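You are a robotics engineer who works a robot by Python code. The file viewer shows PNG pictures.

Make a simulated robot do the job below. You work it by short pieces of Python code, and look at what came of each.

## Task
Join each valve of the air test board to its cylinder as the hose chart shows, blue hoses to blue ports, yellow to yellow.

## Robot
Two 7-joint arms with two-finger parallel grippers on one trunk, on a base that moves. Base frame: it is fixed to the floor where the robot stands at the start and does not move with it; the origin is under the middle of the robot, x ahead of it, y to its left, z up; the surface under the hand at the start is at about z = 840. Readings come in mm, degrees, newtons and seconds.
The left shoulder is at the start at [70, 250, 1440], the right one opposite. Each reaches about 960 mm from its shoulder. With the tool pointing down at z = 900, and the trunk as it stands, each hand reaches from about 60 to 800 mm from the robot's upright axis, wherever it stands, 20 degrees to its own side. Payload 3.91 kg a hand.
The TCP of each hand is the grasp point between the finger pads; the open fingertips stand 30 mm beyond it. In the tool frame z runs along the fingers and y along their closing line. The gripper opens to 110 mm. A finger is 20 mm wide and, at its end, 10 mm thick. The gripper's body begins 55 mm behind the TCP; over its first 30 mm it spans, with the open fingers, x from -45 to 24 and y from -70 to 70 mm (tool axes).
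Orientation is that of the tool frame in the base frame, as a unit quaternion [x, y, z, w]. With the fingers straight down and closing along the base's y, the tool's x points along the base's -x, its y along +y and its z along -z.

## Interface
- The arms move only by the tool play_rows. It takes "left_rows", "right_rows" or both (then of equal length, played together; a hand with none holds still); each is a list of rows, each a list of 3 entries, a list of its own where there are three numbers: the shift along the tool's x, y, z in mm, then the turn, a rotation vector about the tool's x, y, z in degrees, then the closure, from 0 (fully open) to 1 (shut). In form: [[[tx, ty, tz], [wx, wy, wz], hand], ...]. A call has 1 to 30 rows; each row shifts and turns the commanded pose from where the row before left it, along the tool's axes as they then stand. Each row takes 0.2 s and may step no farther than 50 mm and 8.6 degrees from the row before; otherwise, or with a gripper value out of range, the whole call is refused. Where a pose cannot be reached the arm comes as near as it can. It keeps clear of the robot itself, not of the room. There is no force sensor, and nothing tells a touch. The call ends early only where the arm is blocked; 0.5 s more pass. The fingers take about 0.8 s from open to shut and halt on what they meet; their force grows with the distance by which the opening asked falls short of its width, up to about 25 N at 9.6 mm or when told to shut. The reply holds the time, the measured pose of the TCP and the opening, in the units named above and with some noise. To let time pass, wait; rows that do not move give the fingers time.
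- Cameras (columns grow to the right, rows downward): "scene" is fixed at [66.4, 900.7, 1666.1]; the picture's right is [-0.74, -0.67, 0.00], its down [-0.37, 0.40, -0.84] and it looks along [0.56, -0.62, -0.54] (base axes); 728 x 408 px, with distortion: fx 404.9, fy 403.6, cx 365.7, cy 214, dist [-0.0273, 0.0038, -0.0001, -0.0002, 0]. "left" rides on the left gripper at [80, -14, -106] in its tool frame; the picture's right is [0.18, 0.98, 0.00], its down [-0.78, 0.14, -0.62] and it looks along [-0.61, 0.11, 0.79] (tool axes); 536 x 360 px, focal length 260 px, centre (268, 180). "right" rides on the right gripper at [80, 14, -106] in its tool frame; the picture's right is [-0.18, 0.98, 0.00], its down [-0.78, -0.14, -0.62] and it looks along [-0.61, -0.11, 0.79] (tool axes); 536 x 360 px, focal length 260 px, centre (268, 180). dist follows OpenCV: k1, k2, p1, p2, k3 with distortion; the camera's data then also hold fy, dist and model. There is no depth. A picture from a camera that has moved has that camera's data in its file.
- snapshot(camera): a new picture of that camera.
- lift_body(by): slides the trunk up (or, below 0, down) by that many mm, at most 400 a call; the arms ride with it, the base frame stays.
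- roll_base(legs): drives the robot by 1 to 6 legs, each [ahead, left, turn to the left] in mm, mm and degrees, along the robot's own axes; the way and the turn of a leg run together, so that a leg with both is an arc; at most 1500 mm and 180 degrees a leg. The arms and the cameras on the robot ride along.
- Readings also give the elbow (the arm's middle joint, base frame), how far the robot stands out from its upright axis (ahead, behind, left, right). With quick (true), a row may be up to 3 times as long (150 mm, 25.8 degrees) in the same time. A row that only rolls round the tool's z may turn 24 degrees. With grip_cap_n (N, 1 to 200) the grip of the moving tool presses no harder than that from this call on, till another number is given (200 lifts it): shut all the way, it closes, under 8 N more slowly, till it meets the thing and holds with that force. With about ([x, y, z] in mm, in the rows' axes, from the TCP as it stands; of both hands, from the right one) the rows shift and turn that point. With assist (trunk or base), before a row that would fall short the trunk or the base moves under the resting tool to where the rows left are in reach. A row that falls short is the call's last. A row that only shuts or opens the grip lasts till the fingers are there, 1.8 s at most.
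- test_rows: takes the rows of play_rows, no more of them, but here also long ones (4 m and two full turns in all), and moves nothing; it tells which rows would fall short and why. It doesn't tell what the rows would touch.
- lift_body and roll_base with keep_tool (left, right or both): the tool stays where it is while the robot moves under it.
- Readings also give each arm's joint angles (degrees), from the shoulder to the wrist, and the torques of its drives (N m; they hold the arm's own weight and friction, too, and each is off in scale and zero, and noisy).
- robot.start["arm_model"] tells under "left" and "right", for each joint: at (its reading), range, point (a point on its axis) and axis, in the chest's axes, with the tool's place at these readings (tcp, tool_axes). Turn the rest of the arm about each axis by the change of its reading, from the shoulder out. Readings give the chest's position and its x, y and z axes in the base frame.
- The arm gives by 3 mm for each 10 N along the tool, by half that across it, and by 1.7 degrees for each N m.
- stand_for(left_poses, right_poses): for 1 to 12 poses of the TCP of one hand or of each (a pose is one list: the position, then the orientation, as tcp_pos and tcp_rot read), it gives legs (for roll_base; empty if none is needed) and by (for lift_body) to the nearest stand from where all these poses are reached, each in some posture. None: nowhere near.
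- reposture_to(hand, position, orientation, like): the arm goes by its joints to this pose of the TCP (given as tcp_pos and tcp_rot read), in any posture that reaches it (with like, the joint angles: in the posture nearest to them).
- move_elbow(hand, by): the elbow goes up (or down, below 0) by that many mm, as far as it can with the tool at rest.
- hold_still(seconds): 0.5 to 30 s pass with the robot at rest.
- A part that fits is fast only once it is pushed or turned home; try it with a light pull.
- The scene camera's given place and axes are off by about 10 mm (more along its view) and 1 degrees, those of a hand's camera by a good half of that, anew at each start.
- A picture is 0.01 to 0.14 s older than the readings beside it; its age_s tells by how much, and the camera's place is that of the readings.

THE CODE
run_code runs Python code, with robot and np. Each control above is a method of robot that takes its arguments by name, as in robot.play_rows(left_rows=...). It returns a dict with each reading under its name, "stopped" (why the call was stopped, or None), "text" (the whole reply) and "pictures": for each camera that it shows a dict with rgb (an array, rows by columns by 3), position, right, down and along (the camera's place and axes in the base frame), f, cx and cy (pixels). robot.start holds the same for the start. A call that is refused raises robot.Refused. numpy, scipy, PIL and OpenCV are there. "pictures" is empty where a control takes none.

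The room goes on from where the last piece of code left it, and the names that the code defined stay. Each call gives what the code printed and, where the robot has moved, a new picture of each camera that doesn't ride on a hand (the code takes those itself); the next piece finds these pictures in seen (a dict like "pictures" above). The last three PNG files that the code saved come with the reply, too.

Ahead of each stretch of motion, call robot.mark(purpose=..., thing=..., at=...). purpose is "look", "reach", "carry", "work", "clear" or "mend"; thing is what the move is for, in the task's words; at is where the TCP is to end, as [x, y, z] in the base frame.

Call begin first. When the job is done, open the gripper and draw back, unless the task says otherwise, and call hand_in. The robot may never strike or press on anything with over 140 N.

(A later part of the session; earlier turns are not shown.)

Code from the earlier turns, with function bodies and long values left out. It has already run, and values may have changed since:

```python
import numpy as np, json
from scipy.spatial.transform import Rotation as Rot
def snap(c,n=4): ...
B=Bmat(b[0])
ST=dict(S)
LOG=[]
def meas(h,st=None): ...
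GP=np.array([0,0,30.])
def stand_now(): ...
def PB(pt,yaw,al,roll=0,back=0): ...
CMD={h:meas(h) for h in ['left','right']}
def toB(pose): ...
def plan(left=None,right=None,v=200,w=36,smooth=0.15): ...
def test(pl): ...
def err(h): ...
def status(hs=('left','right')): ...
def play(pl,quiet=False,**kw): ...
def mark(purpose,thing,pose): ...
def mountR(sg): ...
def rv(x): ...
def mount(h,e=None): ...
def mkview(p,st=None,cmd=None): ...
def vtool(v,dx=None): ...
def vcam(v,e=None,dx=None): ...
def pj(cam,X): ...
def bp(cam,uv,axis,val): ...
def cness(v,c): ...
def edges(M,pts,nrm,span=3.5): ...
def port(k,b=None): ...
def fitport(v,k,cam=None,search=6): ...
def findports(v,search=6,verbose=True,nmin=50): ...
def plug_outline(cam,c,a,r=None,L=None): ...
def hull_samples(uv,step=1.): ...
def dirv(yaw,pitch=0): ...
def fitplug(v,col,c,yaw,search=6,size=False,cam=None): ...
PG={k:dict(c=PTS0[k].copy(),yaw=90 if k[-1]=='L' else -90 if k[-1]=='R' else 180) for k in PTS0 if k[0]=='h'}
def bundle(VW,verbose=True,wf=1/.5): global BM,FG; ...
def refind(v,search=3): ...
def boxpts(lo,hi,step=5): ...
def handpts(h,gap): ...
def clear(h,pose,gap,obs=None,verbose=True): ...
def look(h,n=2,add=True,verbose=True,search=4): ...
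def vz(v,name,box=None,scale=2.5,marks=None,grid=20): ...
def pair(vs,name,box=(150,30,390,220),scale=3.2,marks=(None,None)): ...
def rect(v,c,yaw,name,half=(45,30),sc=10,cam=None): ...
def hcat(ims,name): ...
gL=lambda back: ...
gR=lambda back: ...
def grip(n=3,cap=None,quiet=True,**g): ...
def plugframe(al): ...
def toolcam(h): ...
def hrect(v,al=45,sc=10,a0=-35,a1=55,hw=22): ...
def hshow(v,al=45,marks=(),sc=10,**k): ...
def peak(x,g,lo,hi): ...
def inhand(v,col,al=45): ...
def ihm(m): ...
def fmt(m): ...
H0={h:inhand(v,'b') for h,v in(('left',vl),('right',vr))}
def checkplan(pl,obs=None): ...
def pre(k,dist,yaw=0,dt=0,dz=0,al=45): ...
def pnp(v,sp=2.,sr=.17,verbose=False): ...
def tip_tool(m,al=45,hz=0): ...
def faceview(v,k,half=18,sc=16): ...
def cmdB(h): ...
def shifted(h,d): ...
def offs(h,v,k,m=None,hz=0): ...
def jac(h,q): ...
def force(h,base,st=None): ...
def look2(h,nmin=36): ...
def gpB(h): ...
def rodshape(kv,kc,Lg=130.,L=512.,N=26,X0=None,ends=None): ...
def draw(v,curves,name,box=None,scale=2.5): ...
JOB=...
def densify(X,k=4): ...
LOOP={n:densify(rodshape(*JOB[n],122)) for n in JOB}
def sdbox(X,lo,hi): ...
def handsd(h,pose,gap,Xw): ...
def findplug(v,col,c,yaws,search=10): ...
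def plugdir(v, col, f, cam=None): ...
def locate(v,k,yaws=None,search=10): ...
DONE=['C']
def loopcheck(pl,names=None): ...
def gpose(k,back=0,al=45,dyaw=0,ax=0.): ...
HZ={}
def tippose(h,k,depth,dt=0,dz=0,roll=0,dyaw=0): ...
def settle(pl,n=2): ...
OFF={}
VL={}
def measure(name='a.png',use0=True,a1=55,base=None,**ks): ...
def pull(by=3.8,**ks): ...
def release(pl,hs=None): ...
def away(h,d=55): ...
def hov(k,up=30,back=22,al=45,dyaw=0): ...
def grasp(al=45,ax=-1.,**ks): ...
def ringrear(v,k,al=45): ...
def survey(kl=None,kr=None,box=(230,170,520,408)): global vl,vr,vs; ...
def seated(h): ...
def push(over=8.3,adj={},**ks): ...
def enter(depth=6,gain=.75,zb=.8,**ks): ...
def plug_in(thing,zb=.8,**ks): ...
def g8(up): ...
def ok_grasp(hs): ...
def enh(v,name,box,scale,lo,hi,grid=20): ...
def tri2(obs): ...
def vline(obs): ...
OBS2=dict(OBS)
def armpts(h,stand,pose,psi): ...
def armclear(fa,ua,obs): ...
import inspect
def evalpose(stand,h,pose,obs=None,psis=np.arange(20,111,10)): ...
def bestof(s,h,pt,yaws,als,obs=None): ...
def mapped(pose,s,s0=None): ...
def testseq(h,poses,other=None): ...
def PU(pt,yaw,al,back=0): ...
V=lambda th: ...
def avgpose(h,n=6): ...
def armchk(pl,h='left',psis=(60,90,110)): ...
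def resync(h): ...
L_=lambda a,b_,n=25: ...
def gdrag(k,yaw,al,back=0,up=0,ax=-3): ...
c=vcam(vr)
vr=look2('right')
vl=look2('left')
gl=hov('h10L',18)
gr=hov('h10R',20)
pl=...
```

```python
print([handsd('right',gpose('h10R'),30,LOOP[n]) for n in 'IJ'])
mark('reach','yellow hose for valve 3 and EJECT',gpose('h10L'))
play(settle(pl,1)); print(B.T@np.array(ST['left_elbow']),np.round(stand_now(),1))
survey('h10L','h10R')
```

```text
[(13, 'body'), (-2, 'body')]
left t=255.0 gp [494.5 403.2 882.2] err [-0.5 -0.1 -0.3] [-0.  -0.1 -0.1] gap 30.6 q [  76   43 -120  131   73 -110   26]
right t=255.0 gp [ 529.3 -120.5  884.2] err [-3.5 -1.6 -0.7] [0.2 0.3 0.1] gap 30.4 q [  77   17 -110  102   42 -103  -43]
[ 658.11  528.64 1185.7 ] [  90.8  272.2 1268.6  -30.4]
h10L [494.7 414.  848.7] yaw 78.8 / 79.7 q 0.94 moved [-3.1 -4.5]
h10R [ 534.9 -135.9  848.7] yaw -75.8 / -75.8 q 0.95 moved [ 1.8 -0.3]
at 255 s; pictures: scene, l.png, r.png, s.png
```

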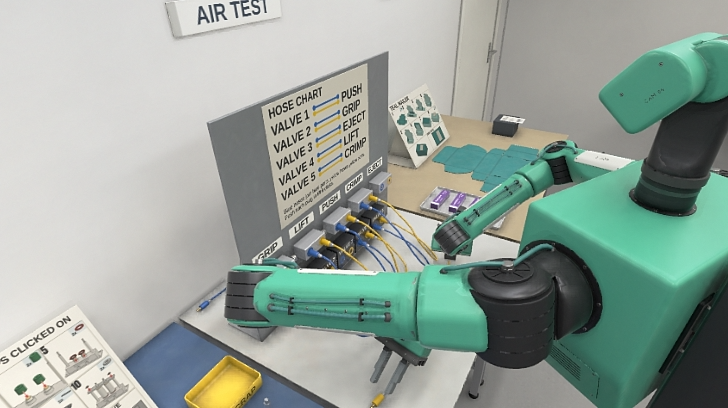

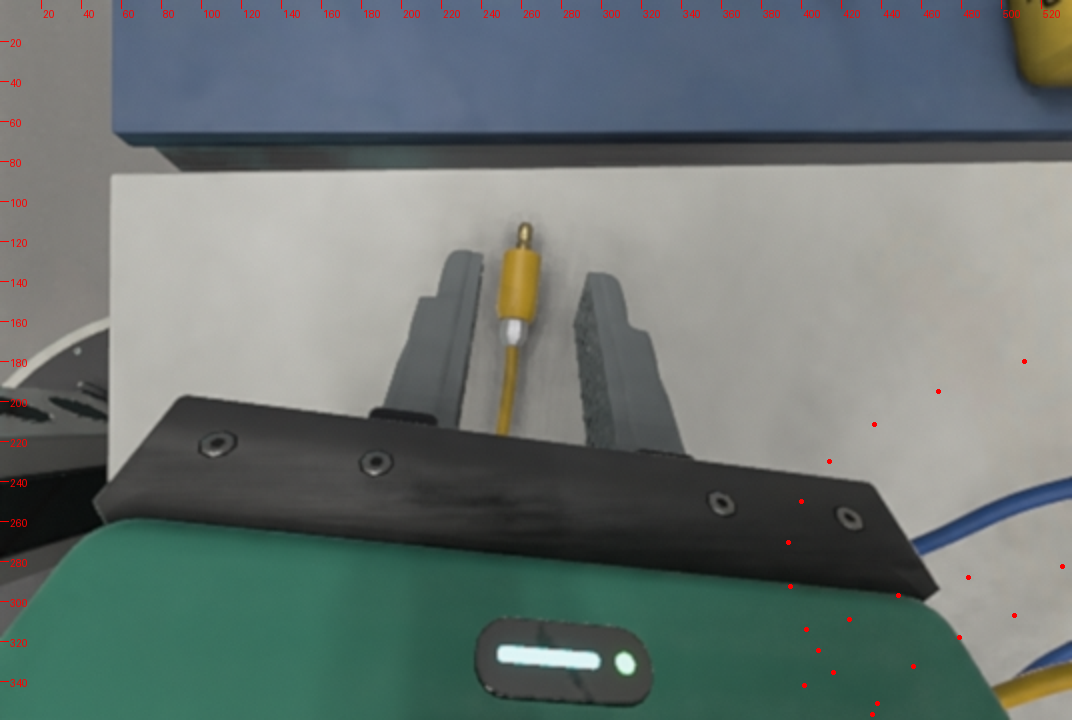

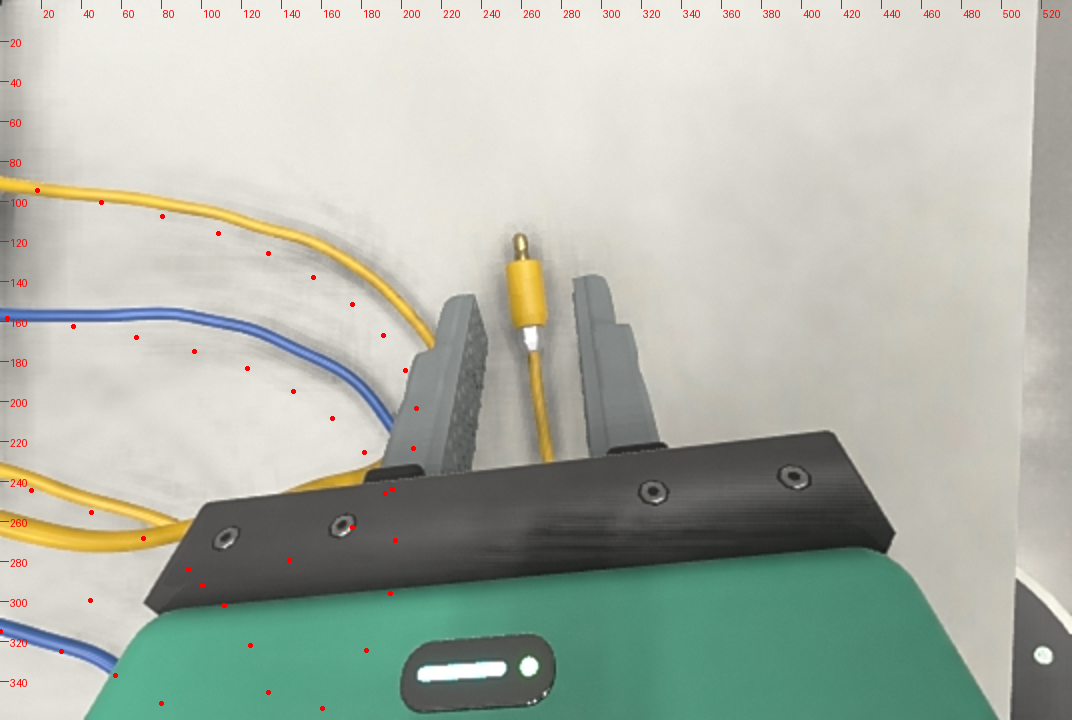

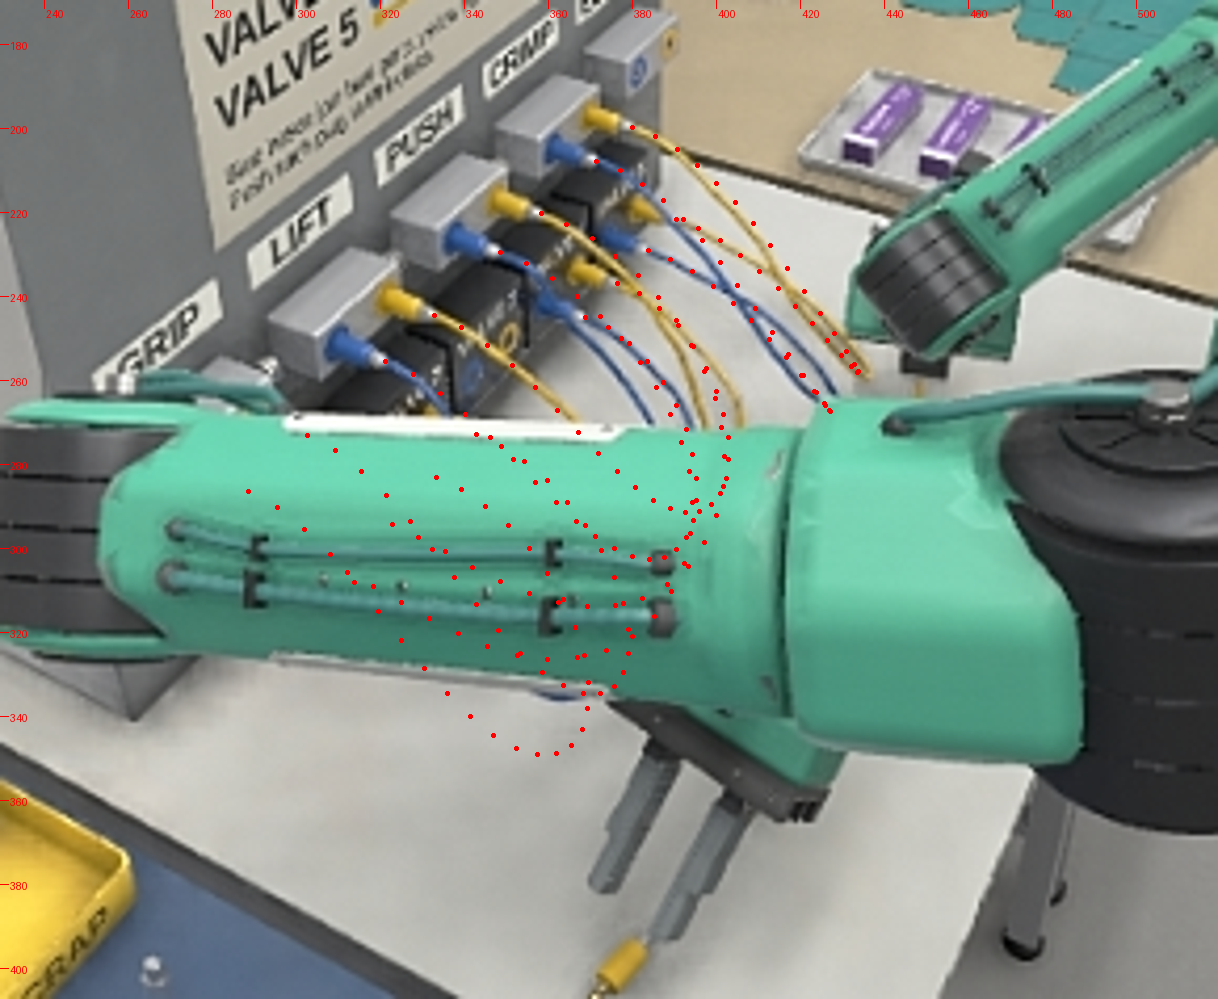

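```python
for h in CMD:
    a=avgpose(h,1); m=meas(h)
    print(h,[np.round(B.T@(x[0]-CMD[h][0]),1) for x in(a,m)])
    wts=[1,1,2 if h=='left' else .7]
    CMD[h]=(np.average([a[0],m[0],CMD[h][0]],0,wts),Rot.from_matrix(np.array([a[1],m[1],CMD[h][1]])).mean(wts).as_matrix())
vl=look2('left'); vr=look2('right'); locate(vl,'h10L'); locate(vr,'h10R')
grasp(ax=.2,left='h10L',right='h10R'); print(ok_grasp(['left','right']))
```

```text
left sd [0. 0. 0.] ['stopped', 'text', 'taken', 'pictures']
left [array([-0.8, -0.2,  0.1]), array([-0.5, -0.1, -0.3])]
right sd [0. 0. 0.] ['stopped', 'text', 'taken', 'pictures']
right [array([-2.2, -1.8,  0.6]), array([-3.5, -1.6, -0.7])]
h10L [494.6 414.  848.7] yaw 78.9 / 79.7 q 0.93 moved [-0.1 -0. ]
h10R [ 534.1 -136.3  848.7] yaw -76.4 / -75.9 q 0.95 moved [-0.8 -0.4]
left loops []
right loops [('J', (-3, 'body'), 4)]
left t=258.1 gp [494.6 414.2 848.6] err [-0.9  0.4  0.2] [-0.3 -0.1 -0.1] gap 13.7 q [  76   42 -126  128   70 -103   27]
right t=258.1 gp [ 534.2 -136.4  848.6] err [-0.8  1.4 -1.2] [ 0.1 -0.   0.1] gap 13.3 q [  75   17 -112   96   38  -98  -43]
left tip=23.3 front=12.7 rear=-13.7 fer=-24.7 jt=0.3 jf=0.2 jh=-0.4 yaw=1.0 len 48.0 hz 0.3
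right tip=24.9 front=13.4 rear=-13.2 fer=-23.9 jt=-0.5 jf=-0.4 jh=-0.2 yaw=-0.3 len 48.8 hz 0.4
True
at 258 s; pictures: scene, g.png
```

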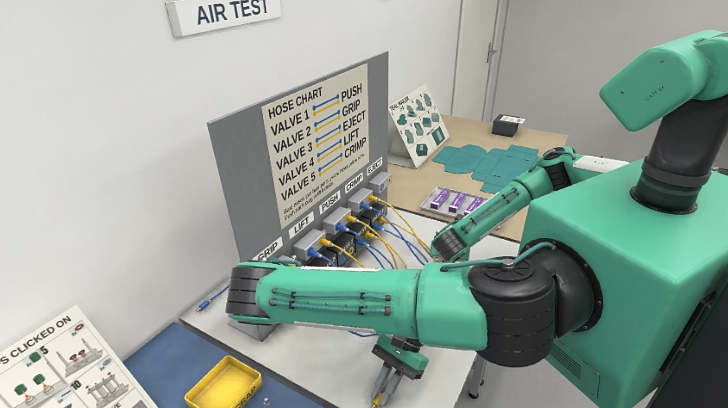

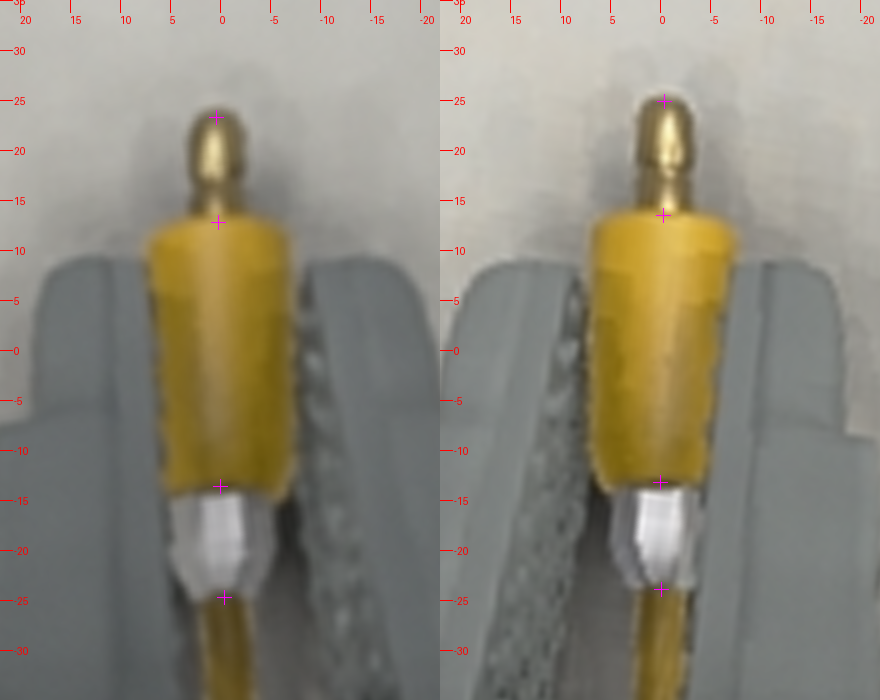

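```python
for n in 'ABGHIJ': print(n,JOB[n],np.round(LOOP[n][::max(1,len(LOOP[n])//14)]).astype(int).tolist())
for k in('V3y','V3b','EJECTy','EJECTb'): print(k,port(k).round(1))
for h,k in(('left','V3y'),('left','V3b'),('right','EJECTy'),('right','EJECTb')):
    H0k=tippose(h,k,12.8); print(k,[(n,handsd(h,H0k,14,LOOP[n])) for n in DONE if handsd(h,H0k,14,LOOP[n])[0]<15])
try:
    import matplotlib; print('mpl')
except Exception as e: print(e)
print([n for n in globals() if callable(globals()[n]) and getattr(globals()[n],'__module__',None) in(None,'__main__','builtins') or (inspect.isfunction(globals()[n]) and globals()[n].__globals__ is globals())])
```

```text
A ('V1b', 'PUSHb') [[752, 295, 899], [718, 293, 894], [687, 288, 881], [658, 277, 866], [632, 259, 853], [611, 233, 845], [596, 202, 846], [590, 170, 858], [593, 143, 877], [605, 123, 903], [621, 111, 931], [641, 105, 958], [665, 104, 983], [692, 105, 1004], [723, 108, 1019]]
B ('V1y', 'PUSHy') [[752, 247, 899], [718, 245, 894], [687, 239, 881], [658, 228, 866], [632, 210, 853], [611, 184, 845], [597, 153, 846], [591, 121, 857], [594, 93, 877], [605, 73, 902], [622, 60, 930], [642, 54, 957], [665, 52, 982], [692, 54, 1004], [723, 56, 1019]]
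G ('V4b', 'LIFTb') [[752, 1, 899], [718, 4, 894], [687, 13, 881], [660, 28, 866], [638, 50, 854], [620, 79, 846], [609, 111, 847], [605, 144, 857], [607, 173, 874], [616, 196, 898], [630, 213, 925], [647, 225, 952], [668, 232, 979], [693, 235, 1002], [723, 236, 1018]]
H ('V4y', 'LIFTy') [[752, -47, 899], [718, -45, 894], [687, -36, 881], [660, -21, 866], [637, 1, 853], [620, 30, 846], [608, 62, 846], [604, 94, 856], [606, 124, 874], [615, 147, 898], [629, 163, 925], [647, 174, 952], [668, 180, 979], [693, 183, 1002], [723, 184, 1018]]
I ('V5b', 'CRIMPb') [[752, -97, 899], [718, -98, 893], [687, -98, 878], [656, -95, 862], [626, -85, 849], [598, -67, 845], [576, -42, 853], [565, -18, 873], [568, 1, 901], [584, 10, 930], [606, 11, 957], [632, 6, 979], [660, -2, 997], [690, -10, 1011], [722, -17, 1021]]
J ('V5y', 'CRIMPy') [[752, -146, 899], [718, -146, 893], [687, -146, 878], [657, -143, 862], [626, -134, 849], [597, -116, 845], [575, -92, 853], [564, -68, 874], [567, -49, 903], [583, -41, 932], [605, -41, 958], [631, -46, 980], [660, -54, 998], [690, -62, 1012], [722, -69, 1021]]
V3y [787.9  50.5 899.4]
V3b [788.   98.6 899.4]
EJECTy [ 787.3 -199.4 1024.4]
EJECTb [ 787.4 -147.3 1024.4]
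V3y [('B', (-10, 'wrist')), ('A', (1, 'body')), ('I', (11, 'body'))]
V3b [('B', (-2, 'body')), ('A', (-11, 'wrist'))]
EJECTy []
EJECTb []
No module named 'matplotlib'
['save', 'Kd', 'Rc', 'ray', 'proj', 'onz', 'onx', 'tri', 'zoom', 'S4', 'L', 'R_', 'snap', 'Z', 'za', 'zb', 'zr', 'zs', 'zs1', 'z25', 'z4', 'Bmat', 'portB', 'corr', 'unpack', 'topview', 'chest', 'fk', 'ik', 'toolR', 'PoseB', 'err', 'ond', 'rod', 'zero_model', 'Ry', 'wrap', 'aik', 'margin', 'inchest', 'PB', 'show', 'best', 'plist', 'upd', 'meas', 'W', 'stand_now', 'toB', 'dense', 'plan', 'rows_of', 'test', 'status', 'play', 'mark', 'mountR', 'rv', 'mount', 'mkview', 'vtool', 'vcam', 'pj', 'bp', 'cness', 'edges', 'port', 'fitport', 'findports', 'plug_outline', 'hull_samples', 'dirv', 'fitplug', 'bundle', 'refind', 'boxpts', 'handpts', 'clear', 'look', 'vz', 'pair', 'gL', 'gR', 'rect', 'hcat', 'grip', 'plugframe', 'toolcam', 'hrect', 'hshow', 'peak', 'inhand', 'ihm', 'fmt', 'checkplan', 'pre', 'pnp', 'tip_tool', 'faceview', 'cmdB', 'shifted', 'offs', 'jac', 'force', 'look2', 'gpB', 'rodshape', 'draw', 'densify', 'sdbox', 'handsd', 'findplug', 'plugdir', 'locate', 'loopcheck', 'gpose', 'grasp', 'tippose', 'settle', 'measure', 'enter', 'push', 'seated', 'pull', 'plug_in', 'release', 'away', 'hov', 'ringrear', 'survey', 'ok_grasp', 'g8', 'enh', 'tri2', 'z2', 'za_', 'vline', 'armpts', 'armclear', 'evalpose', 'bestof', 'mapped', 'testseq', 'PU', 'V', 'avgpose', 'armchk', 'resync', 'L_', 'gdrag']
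at 258 s; pictures: none, as the robot has not moved
```

```python
ks=dict(left='V3y',right='EJECTy')
def gpof(h): p,R=cmdB(h); return p+R@GP
yl,yr=PG['h10L']['yaw'],PG['h10R']['yaw']; gl,gr=gpof('left'),gpof('right')
Lw=[(PB(gl+[8,-25,45],yl-4,45),None,130),(PB([570,280,1020],52,45),None),(PB([670,120,1085],20,45),None),(PB([728,22,1055],0,45),None),(PB([728,24,950],0,45),None,120),(tippose('left','V3y',-34,-4,12),None,90),(tippose('left','V3y',-10,0,.8),None,50)]
Rw=[(PB(gr+[-4,4,45],yr+3,45),None,130),(PB([560,-170,1010],-55,45),None,110),(PB([650,-200,1075],-22,45),None,110),(PB([705,-199,1065],-3,45),None,80),(tippose('right','EJECTy',-36,0,10),None,45),(tippose('right','EJECTy',-10,0,.8),None,45)]
pl=settle(plan(left=Lw,right=Rw,v=190,w=36),2)
r=checkplan(pl,OBS2); loopcheck(pl); armchk(pl)
for i in range(0,len(pl['left']),2):
    a,b_=[toB(pl[h][i][:2]) for h in('left','right')]; a=a[0]+a[1]@GP; b_=b_[0]+b_[1]@GP
    print(i,a.round(),b_.round(),round(np.linalg.norm(a-b_)),[(n,handsd('left',toB(pl['left'][i][:2]),14,LOOP[n])) for n in 'ABGI' if handsd('left',toB(pl['left'][i][:2]),14,LOOP[n])[0]<5])
```

```text
left clear ((4.8, 'finger', 'table'), 0)
right clear ((4.5, 'finger', 'table'), 0)
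hands apart 64 10
29 rows: every row is in reach
left loops [('B', (-23, 'body'), 23), ('A', (-3, 'body'), 26), ('I', (-21, 'body'), 21)]
right loops [('J', (-1, 'body'), 0)]
arm [(10, 'post'), (79, 'board'), (80, 'board')]
0 [496. 411. 854.] [ 534. -136.  854.] 549 []
2 [504. 390. 889.] [ 532. -135.  890.] 526 []
4 [529. 348. 942.] [ 540. -145.  930.] 493 []
6 [557. 302. 994.] [ 550. -157.  969.] 460 []
8 [ 592.  246. 1033.] [ 563. -169. 1006.] 417 []
10 [ 632.  182. 1060.] [ 592. -181. 1033.] 366 []
12 [ 670.  120. 1078.] [ 626. -192. 1057.] 316 []
14 [ 709.   55. 1064.] [ 658. -199. 1072.] 259 []
16 [ 727.   24. 1031.] [ 688. -199. 1068.] 229 []
18 [728.  23. 984.] [ 709. -199. 1058.] 235 []
20 [728.  29. 943.] [ 719. -199. 1044.] 250 [('B', (-2, 'finger')), ('I', (-9, 'body'))]
22 [732.  44. 915.] [ 731. -199. 1033.] 270 [('A', (4, 'body')), ('B', (-13, 'body')), ('I', (-16, 'body'))]
24 [746.  49. 904.] [ 746. -199. 1027.] 277 [('A', (-1, 'body')), ('B', (-20, 'body')), ('I', (-4, 'body'))]
26 [754.  50. 900.] [ 752. -199. 1025.] 279 [('A', (-3, 'body')), ('B', (-13, 'body')), ('I', (2, 'body'))]
28 [754.  50. 900.] [ 752. -199. 1025.] 279 [('A', (-3, 'body')), ('B', (-13, 'body')), ('I', (2, 'body'))]
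at 258 s; pictures: scene
```

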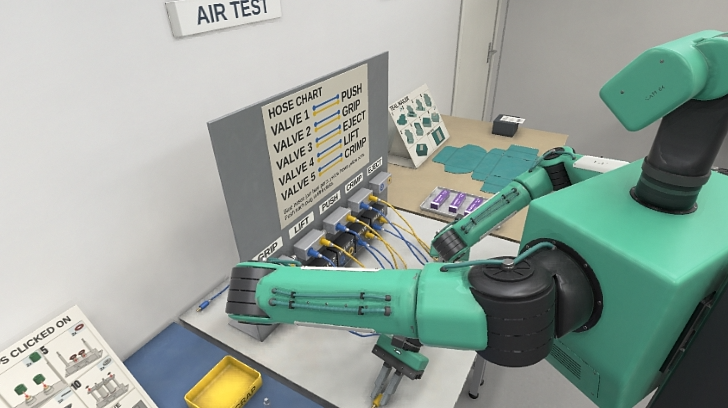

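```python
mark('carry','yellow hose to valve 3 and EJECT',tippose('left','V3y',-10,0,.8))
play(pl); BASE=LOG[-1]; measure(**ks); pair([VL['left'],VL['right']],'p.png',(0,0,536,260),1.4)
```

```text
left t=264.6 gp [753.8  50.5 900. ] err [-1.4  0.1  1.6] [-0.5 -0.1 -0.1] gap 13.7 q [  92   19 -125   95   44  -76  -54]
right t=264.6 gp [ 752.5 -198.9 1024.8] err [-1.5  0.7 -1.8] [ 0.2 -0.3 -0.3] gap 13.3 q [  95   26 -111   80   69  -32 -140]
left V3y n 6 tip-port [-11.4  -0.5   2.3] tool-cmd [-1.4 -0.2  1.4] slip -0.2 | d: tip=nan front=-0.0 rear=-0.3 fer=-0.1 jt=nan jf=1.6 jh=-0.4 yaw=nan 
right EJECTy n 7 tip-port [-11.1   1.    0.5] tool-cmd [-1.2  1.2 -0.6] slip -0.2 | d: tip=0.2 front=-0.0 rear=-0.3 fer=-0.1 jt=-0.0 jf=0.2 jh=0.1 yaw=-0.2
at 265 s; pictures: scene, a.png, p.png
```

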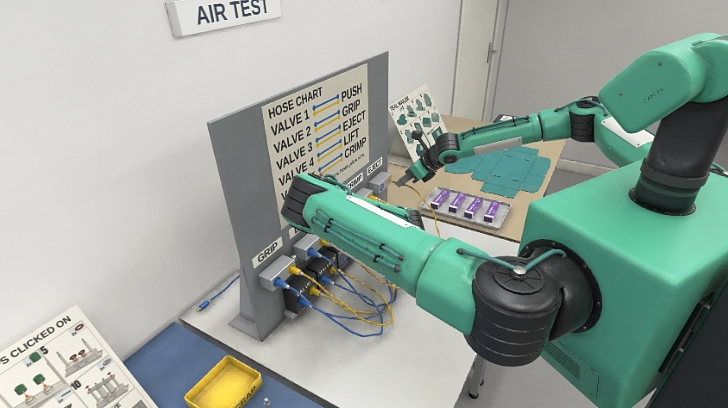

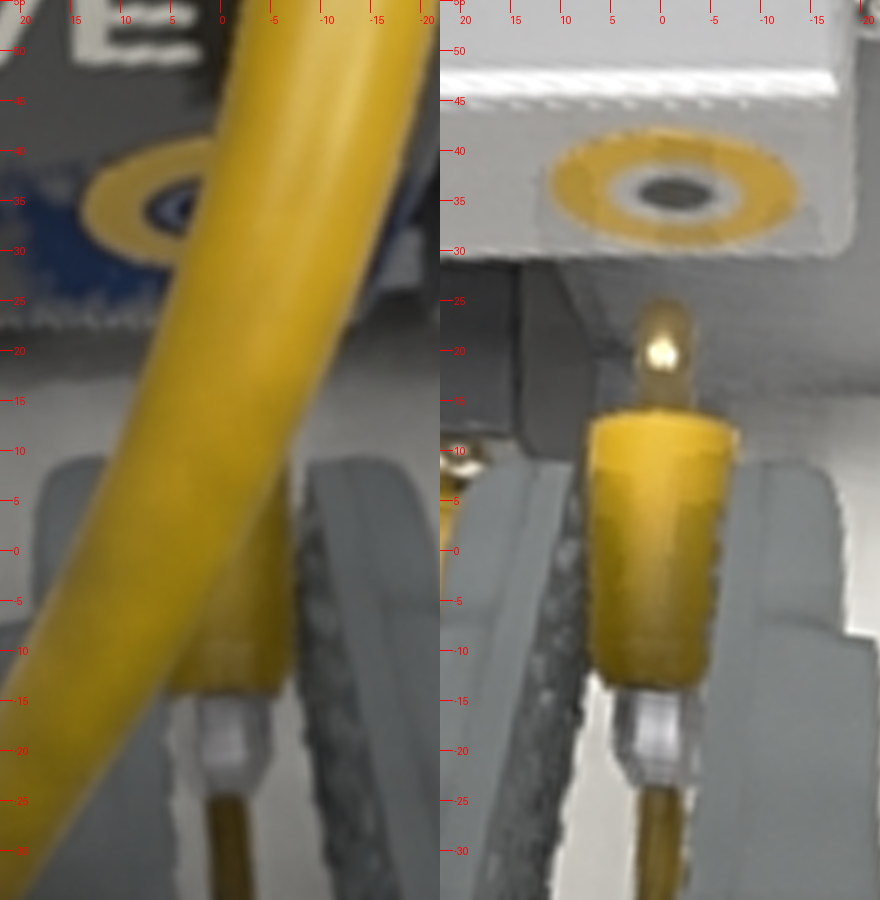

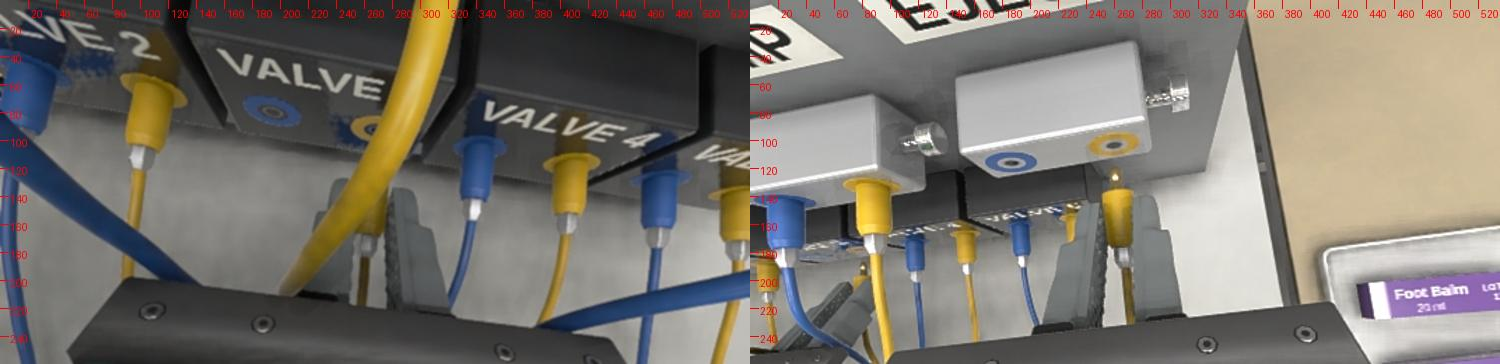

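```python
v=VL['left']; print(list(v['ports'])); pnp(v,verbose=True)
import copy
for keys in(['V3b'],['V3b','V2y','V4b'],list(v['ports'])):
    v2=dict(v); v2['ports']={k:v['ports'][k] for k in keys if k in v['ports']}; v2['dx']=np.zeros(6); pnp(v2); p,R=vtool(v2); print(keys,np.round(p+R@tip_tool(H0['left'],45,HZ['left'])-port('V3y'),2))
ring=lambda k,r:port(k)+r*np.c_[0*th_,np.cos(th_),np.sin(th_)]
th_=np.linspace(0,2*np.pi,25)
v2=dict(v); v2['ports']={'V3b':v['ports']['V3b']}; pnp(v2)
draw(v2,[(ring(k,r_),'red') for k in('V3b','V3y') for r_ in(12.5,3.5)],'l.png',(160,55,310,125),9)
vr=VL['right']; p,R=vtool(v2); tip=p+R@tip_tool(H0['left'],45,HZ['left'])
draw(vr,[([tip,port('V3y'),port('V3b')],'red')],'r.png',(30,160,140,240),10)
```

```text
['V2b', 'V2y', 'V3b', 'V4b', 'V4y', 'V5b']
pnp 6 [-0.34 -0.22  0.72 -0.36 -0.   -0.13] res [ 0.3  0.2 -0.6 -0.2 -0.1 -0.1  0.2  0.   0.1  0.  -0.1  0.1]
['V3b'] [-10.97  -0.41   1.49]
['V3b', 'V2y', 'V4b'] [-11.49  -0.67   2.57]
['V2b', 'V2y', 'V3b', 'V4b', 'V4y', 'V5b'] [-11.36  -0.53   2.26]
at 265 s; pictures: l.png, r.png
```

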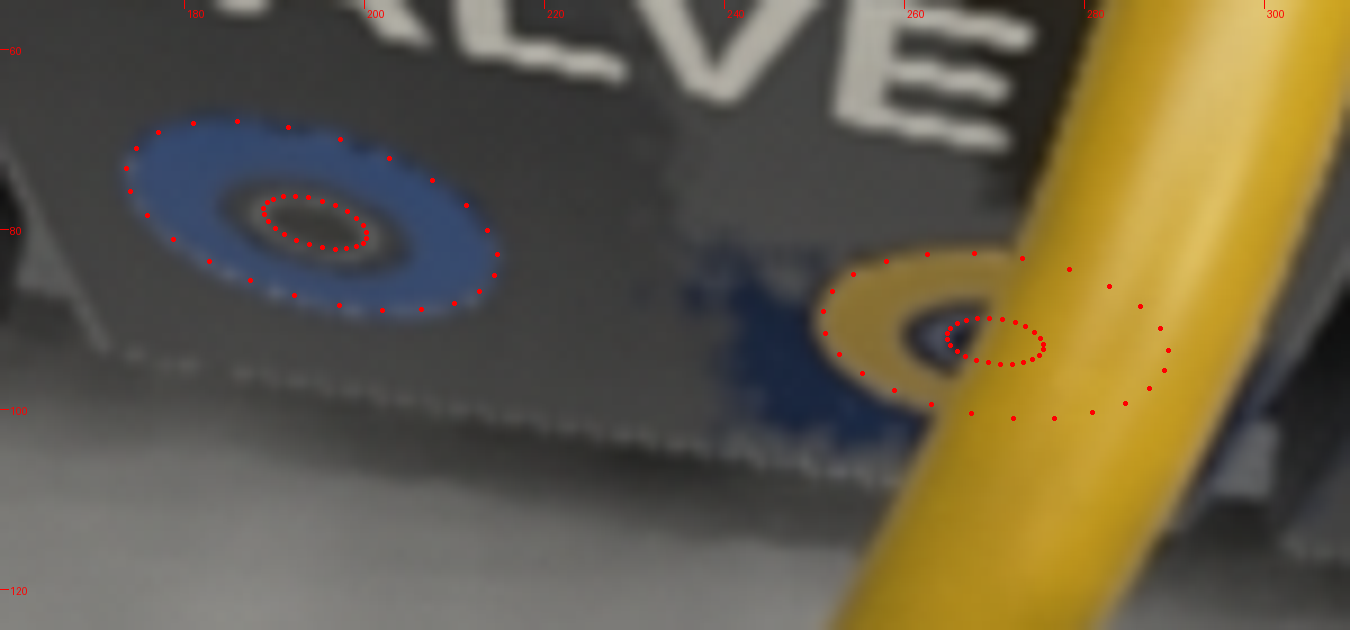

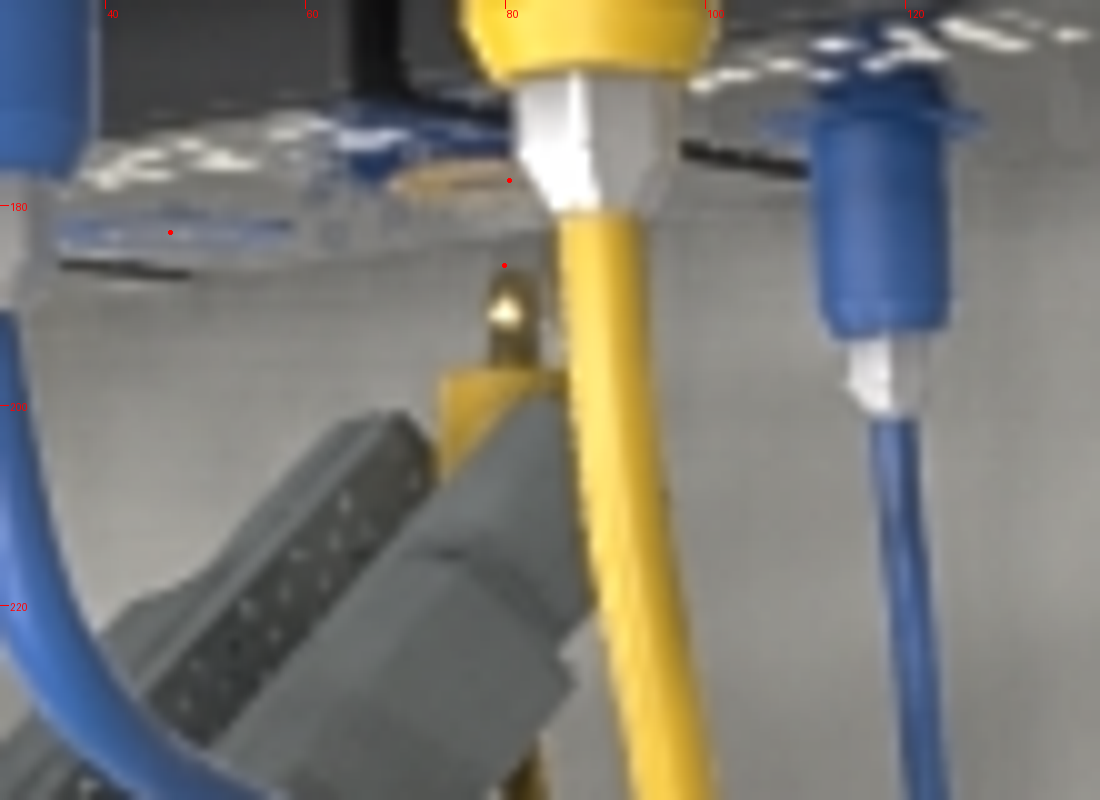

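```python
OFF['left']['o']=np.array([-11.1,-.8,1.6])
mark('work','yellow hose into valve 3 and EJECT',tippose('left','V3y',12.8))
ok=enter(**ks); print(ok)
vz(VL['right'],'r.png',(30,160,140,240),8)
```

```text
left V3y n 5 tip-port [ 3.3 -0.   2.1] tool-cmd [-3.8 -0.5  1.8] slip nan | d: tip=2.3 front=-0.1 rear=-0.3 fer=nan jt=-0.0 jf=-0.0 jh=nan yaw=nan F [ 3.2 -1.7  0.2]
right EJECTy n 5 tip-port [4.1 0.4 0.8] tool-cmd [-3.   1.2 -0.3] slip -0.3 | d: tip=0.7 front=-0.2 rear=-0.3 fer=-0.2 jt=0.1 jf=-0.0 jh=0.2 yaw=-0.1 F [ 3.3 -0.4  2.1]
False
at 266 s; pictures: scene, a.png, r.png
```

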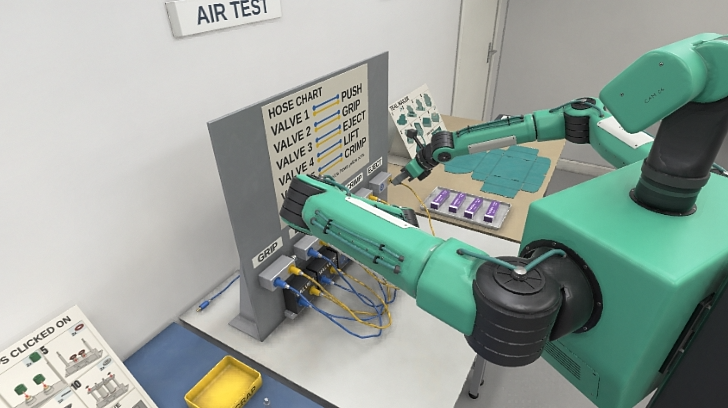

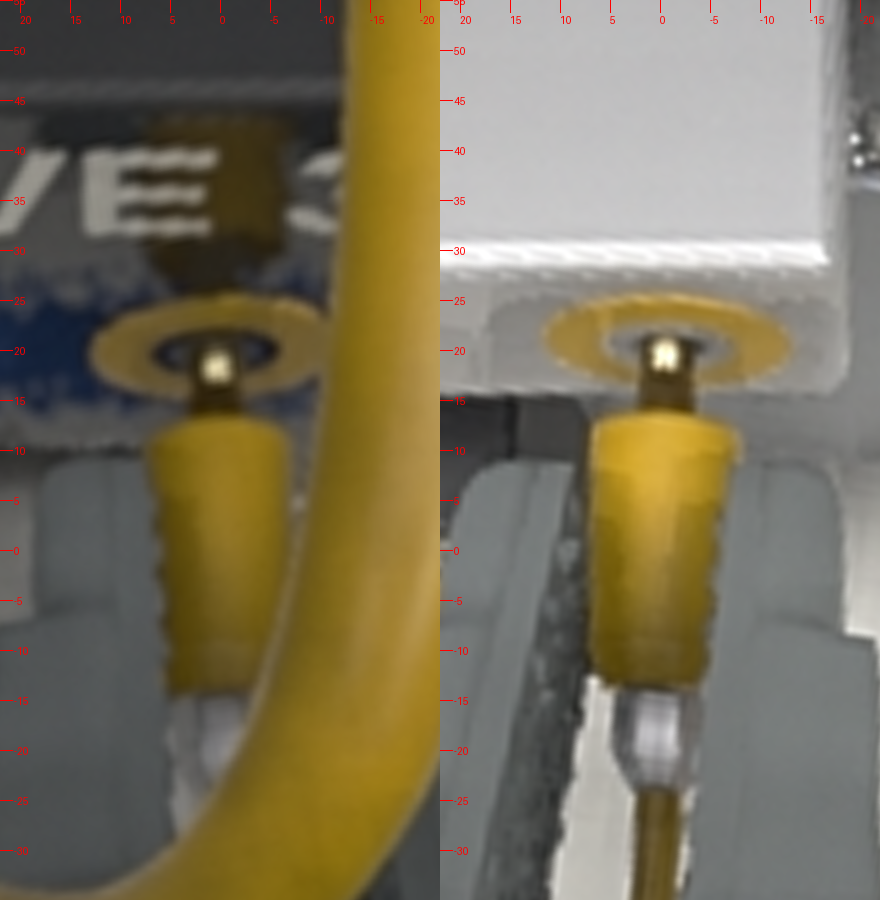

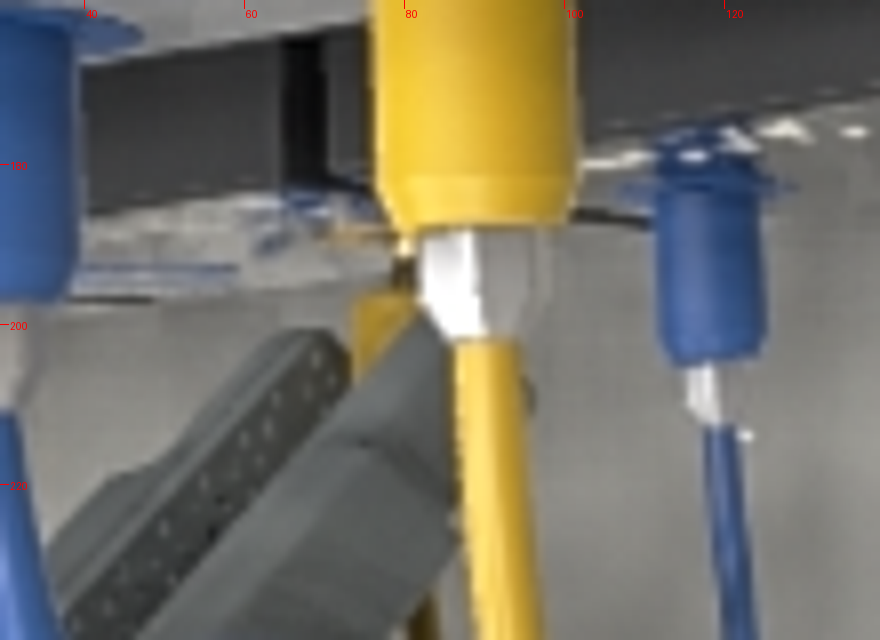

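```python
src=inspect.getsource(measure).replace("slip=((m['rear']-m0['rear'])+(m['fer']-m0['fer']))/2","slip=np.nanmean([m['rear']-m0['rear'],m['fer']-m0['fer'] if abs((m['fer']-m0['fer'])-(m['rear']-m0['rear']))<1 else np.nan])")
exec(src)
OFF['left']['slip']=-.3
ims=push(over=9.5,adj={h:[0,-.6*OFF[h]['o'][1],np.clip(.6*(.8-OFF[h]['o'][2]),-.3,1.2)] for h in ks},**ks)
vz(VL['right'],'r.png',(30,160,140,240),8)
```

```text
left V3y n 5 tip-port [13.1 -0.2  1.4] tool-cmd [-9.2 -0.9  1.6] slip -0.4 | d: tip=7.0 front=2.5 rear=-0.5 fer=-0.3 jt=1.1 jf=2.4 jh=-0.3 yaw=1.6 F [14.1 -6.  -1.2]
right EJECTy n 4 tip-port [13.2 -0.4  1.1] tool-cmd [-8.9  0.8  0.3] slip -0.4 | d: tip=1.5 front=1.7 rear=-0.5 fer=-0.4 jt=-0.5 jf=0.5 jh=-0.0 yaw=-0.6 F [15.1 -1.1  1.5]
{'left': (np.float64(13.1), 28.79), 'right': (np.float64(12.6), 28.96)}
at 268 s; pictures: scene, a.png, r.png
```

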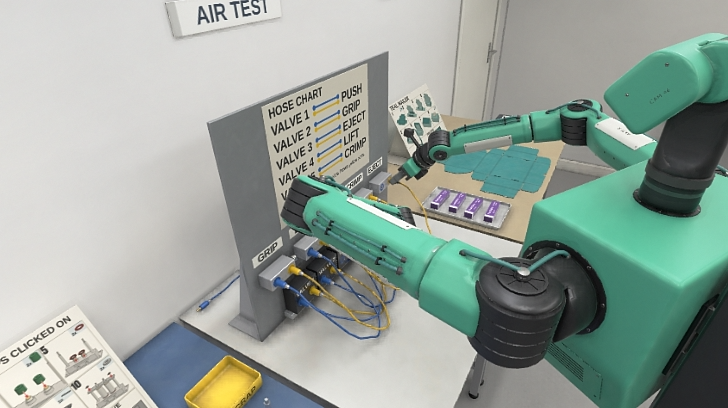

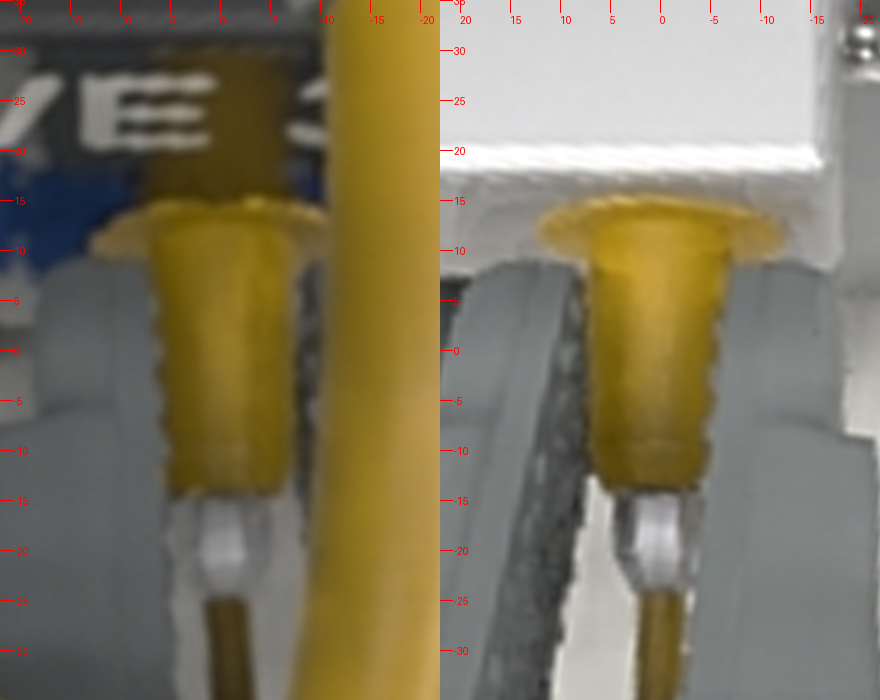

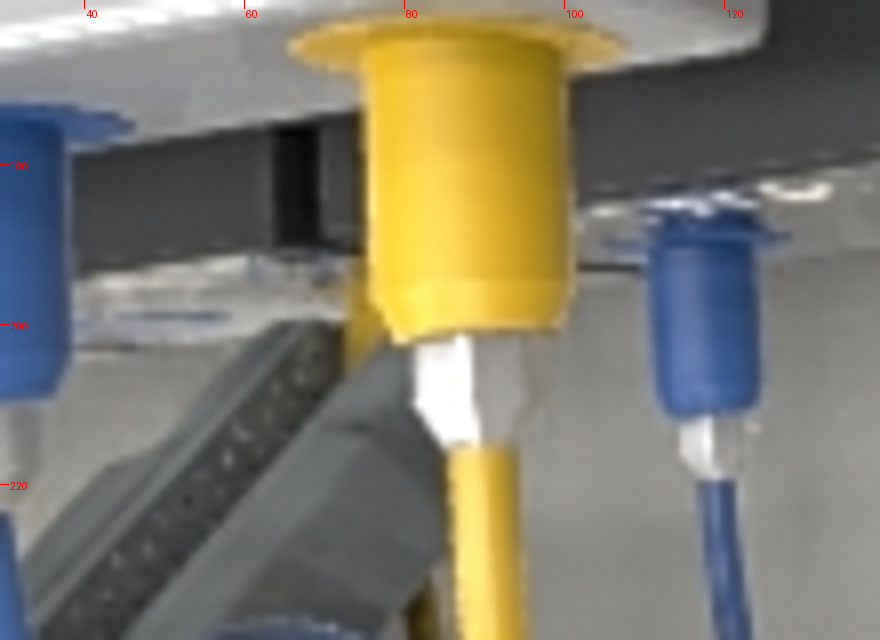

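```python
ims=pull(by=4.3,**ks); hcat(ims,'a.png'); print({h:ringrear(VL[h],k,45) for h,k in ks.items()})
```

```text
left V3y n 5 tip-port [13.1 -0.1  1.6] tool-cmd [ 4.1 -0.7  1.4] slip -0.4 | d: tip=7.6 front=2.7 rear=-0.5 fer=-0.3 jt=-2.8 jf=-0.2 jh=-0.4 yaw=-2.8 F [-6.9  0.3  0.5]
right EJECTy n 4 tip-port [13.1 -0.4  1.5] tool-cmd [3.9 0.7 0.1] slip -0.4 | d: tip=3.9 front=2.0 rear=-0.4 fer=-0.3 jt=2.5 jf=0.5 jh=0.1 yaw=2.9 F [-7.6  2.1  0.8]
left depth pushed 13.1 pulled 13.2
right depth pushed 12.6 pulled 12.6
{'left': 29.17, 'right': 29.21}
at 269 s; pictures: scene, a.png
```

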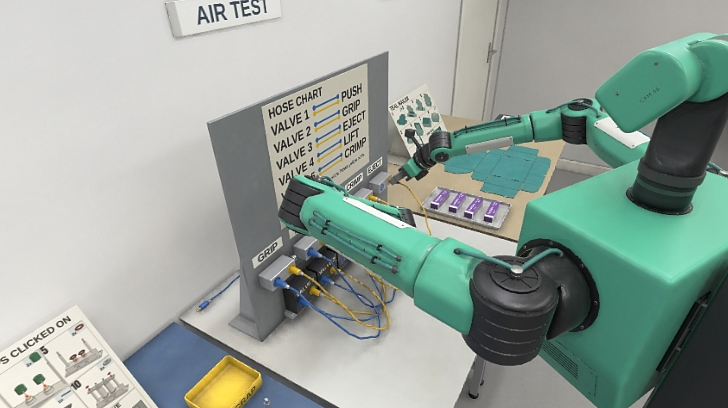

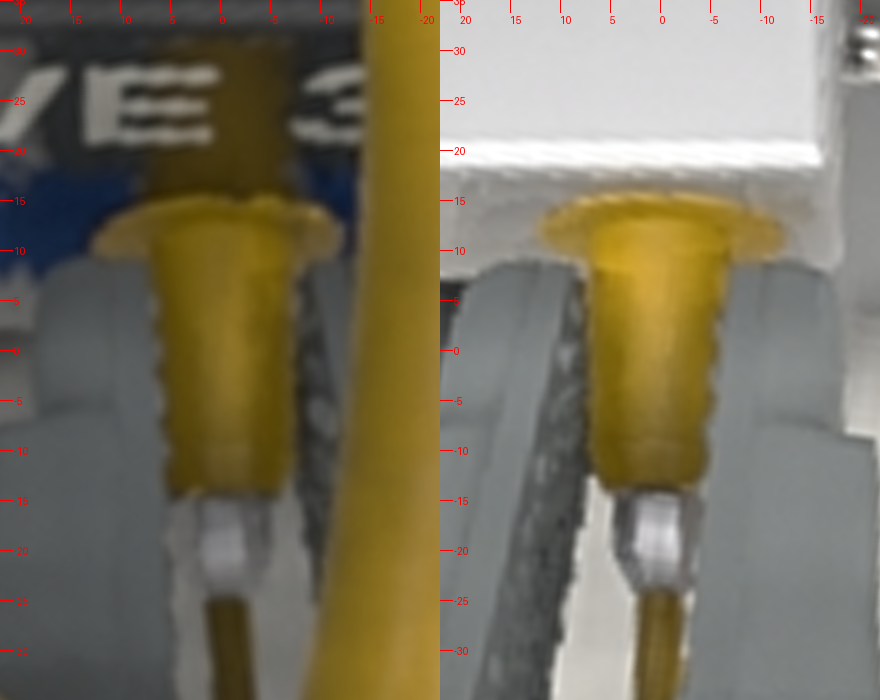

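```python
vz(VL['left'],'l.png',scale=2.2); vz(VL['right'],'r.png',scale=2.2); vs=mkview(snap('scene',3)); vz(vs,'s.png',(270,170,470,350),5.5)
```

```text
at 269 s; pictures: l.png, r.png, s.png
```

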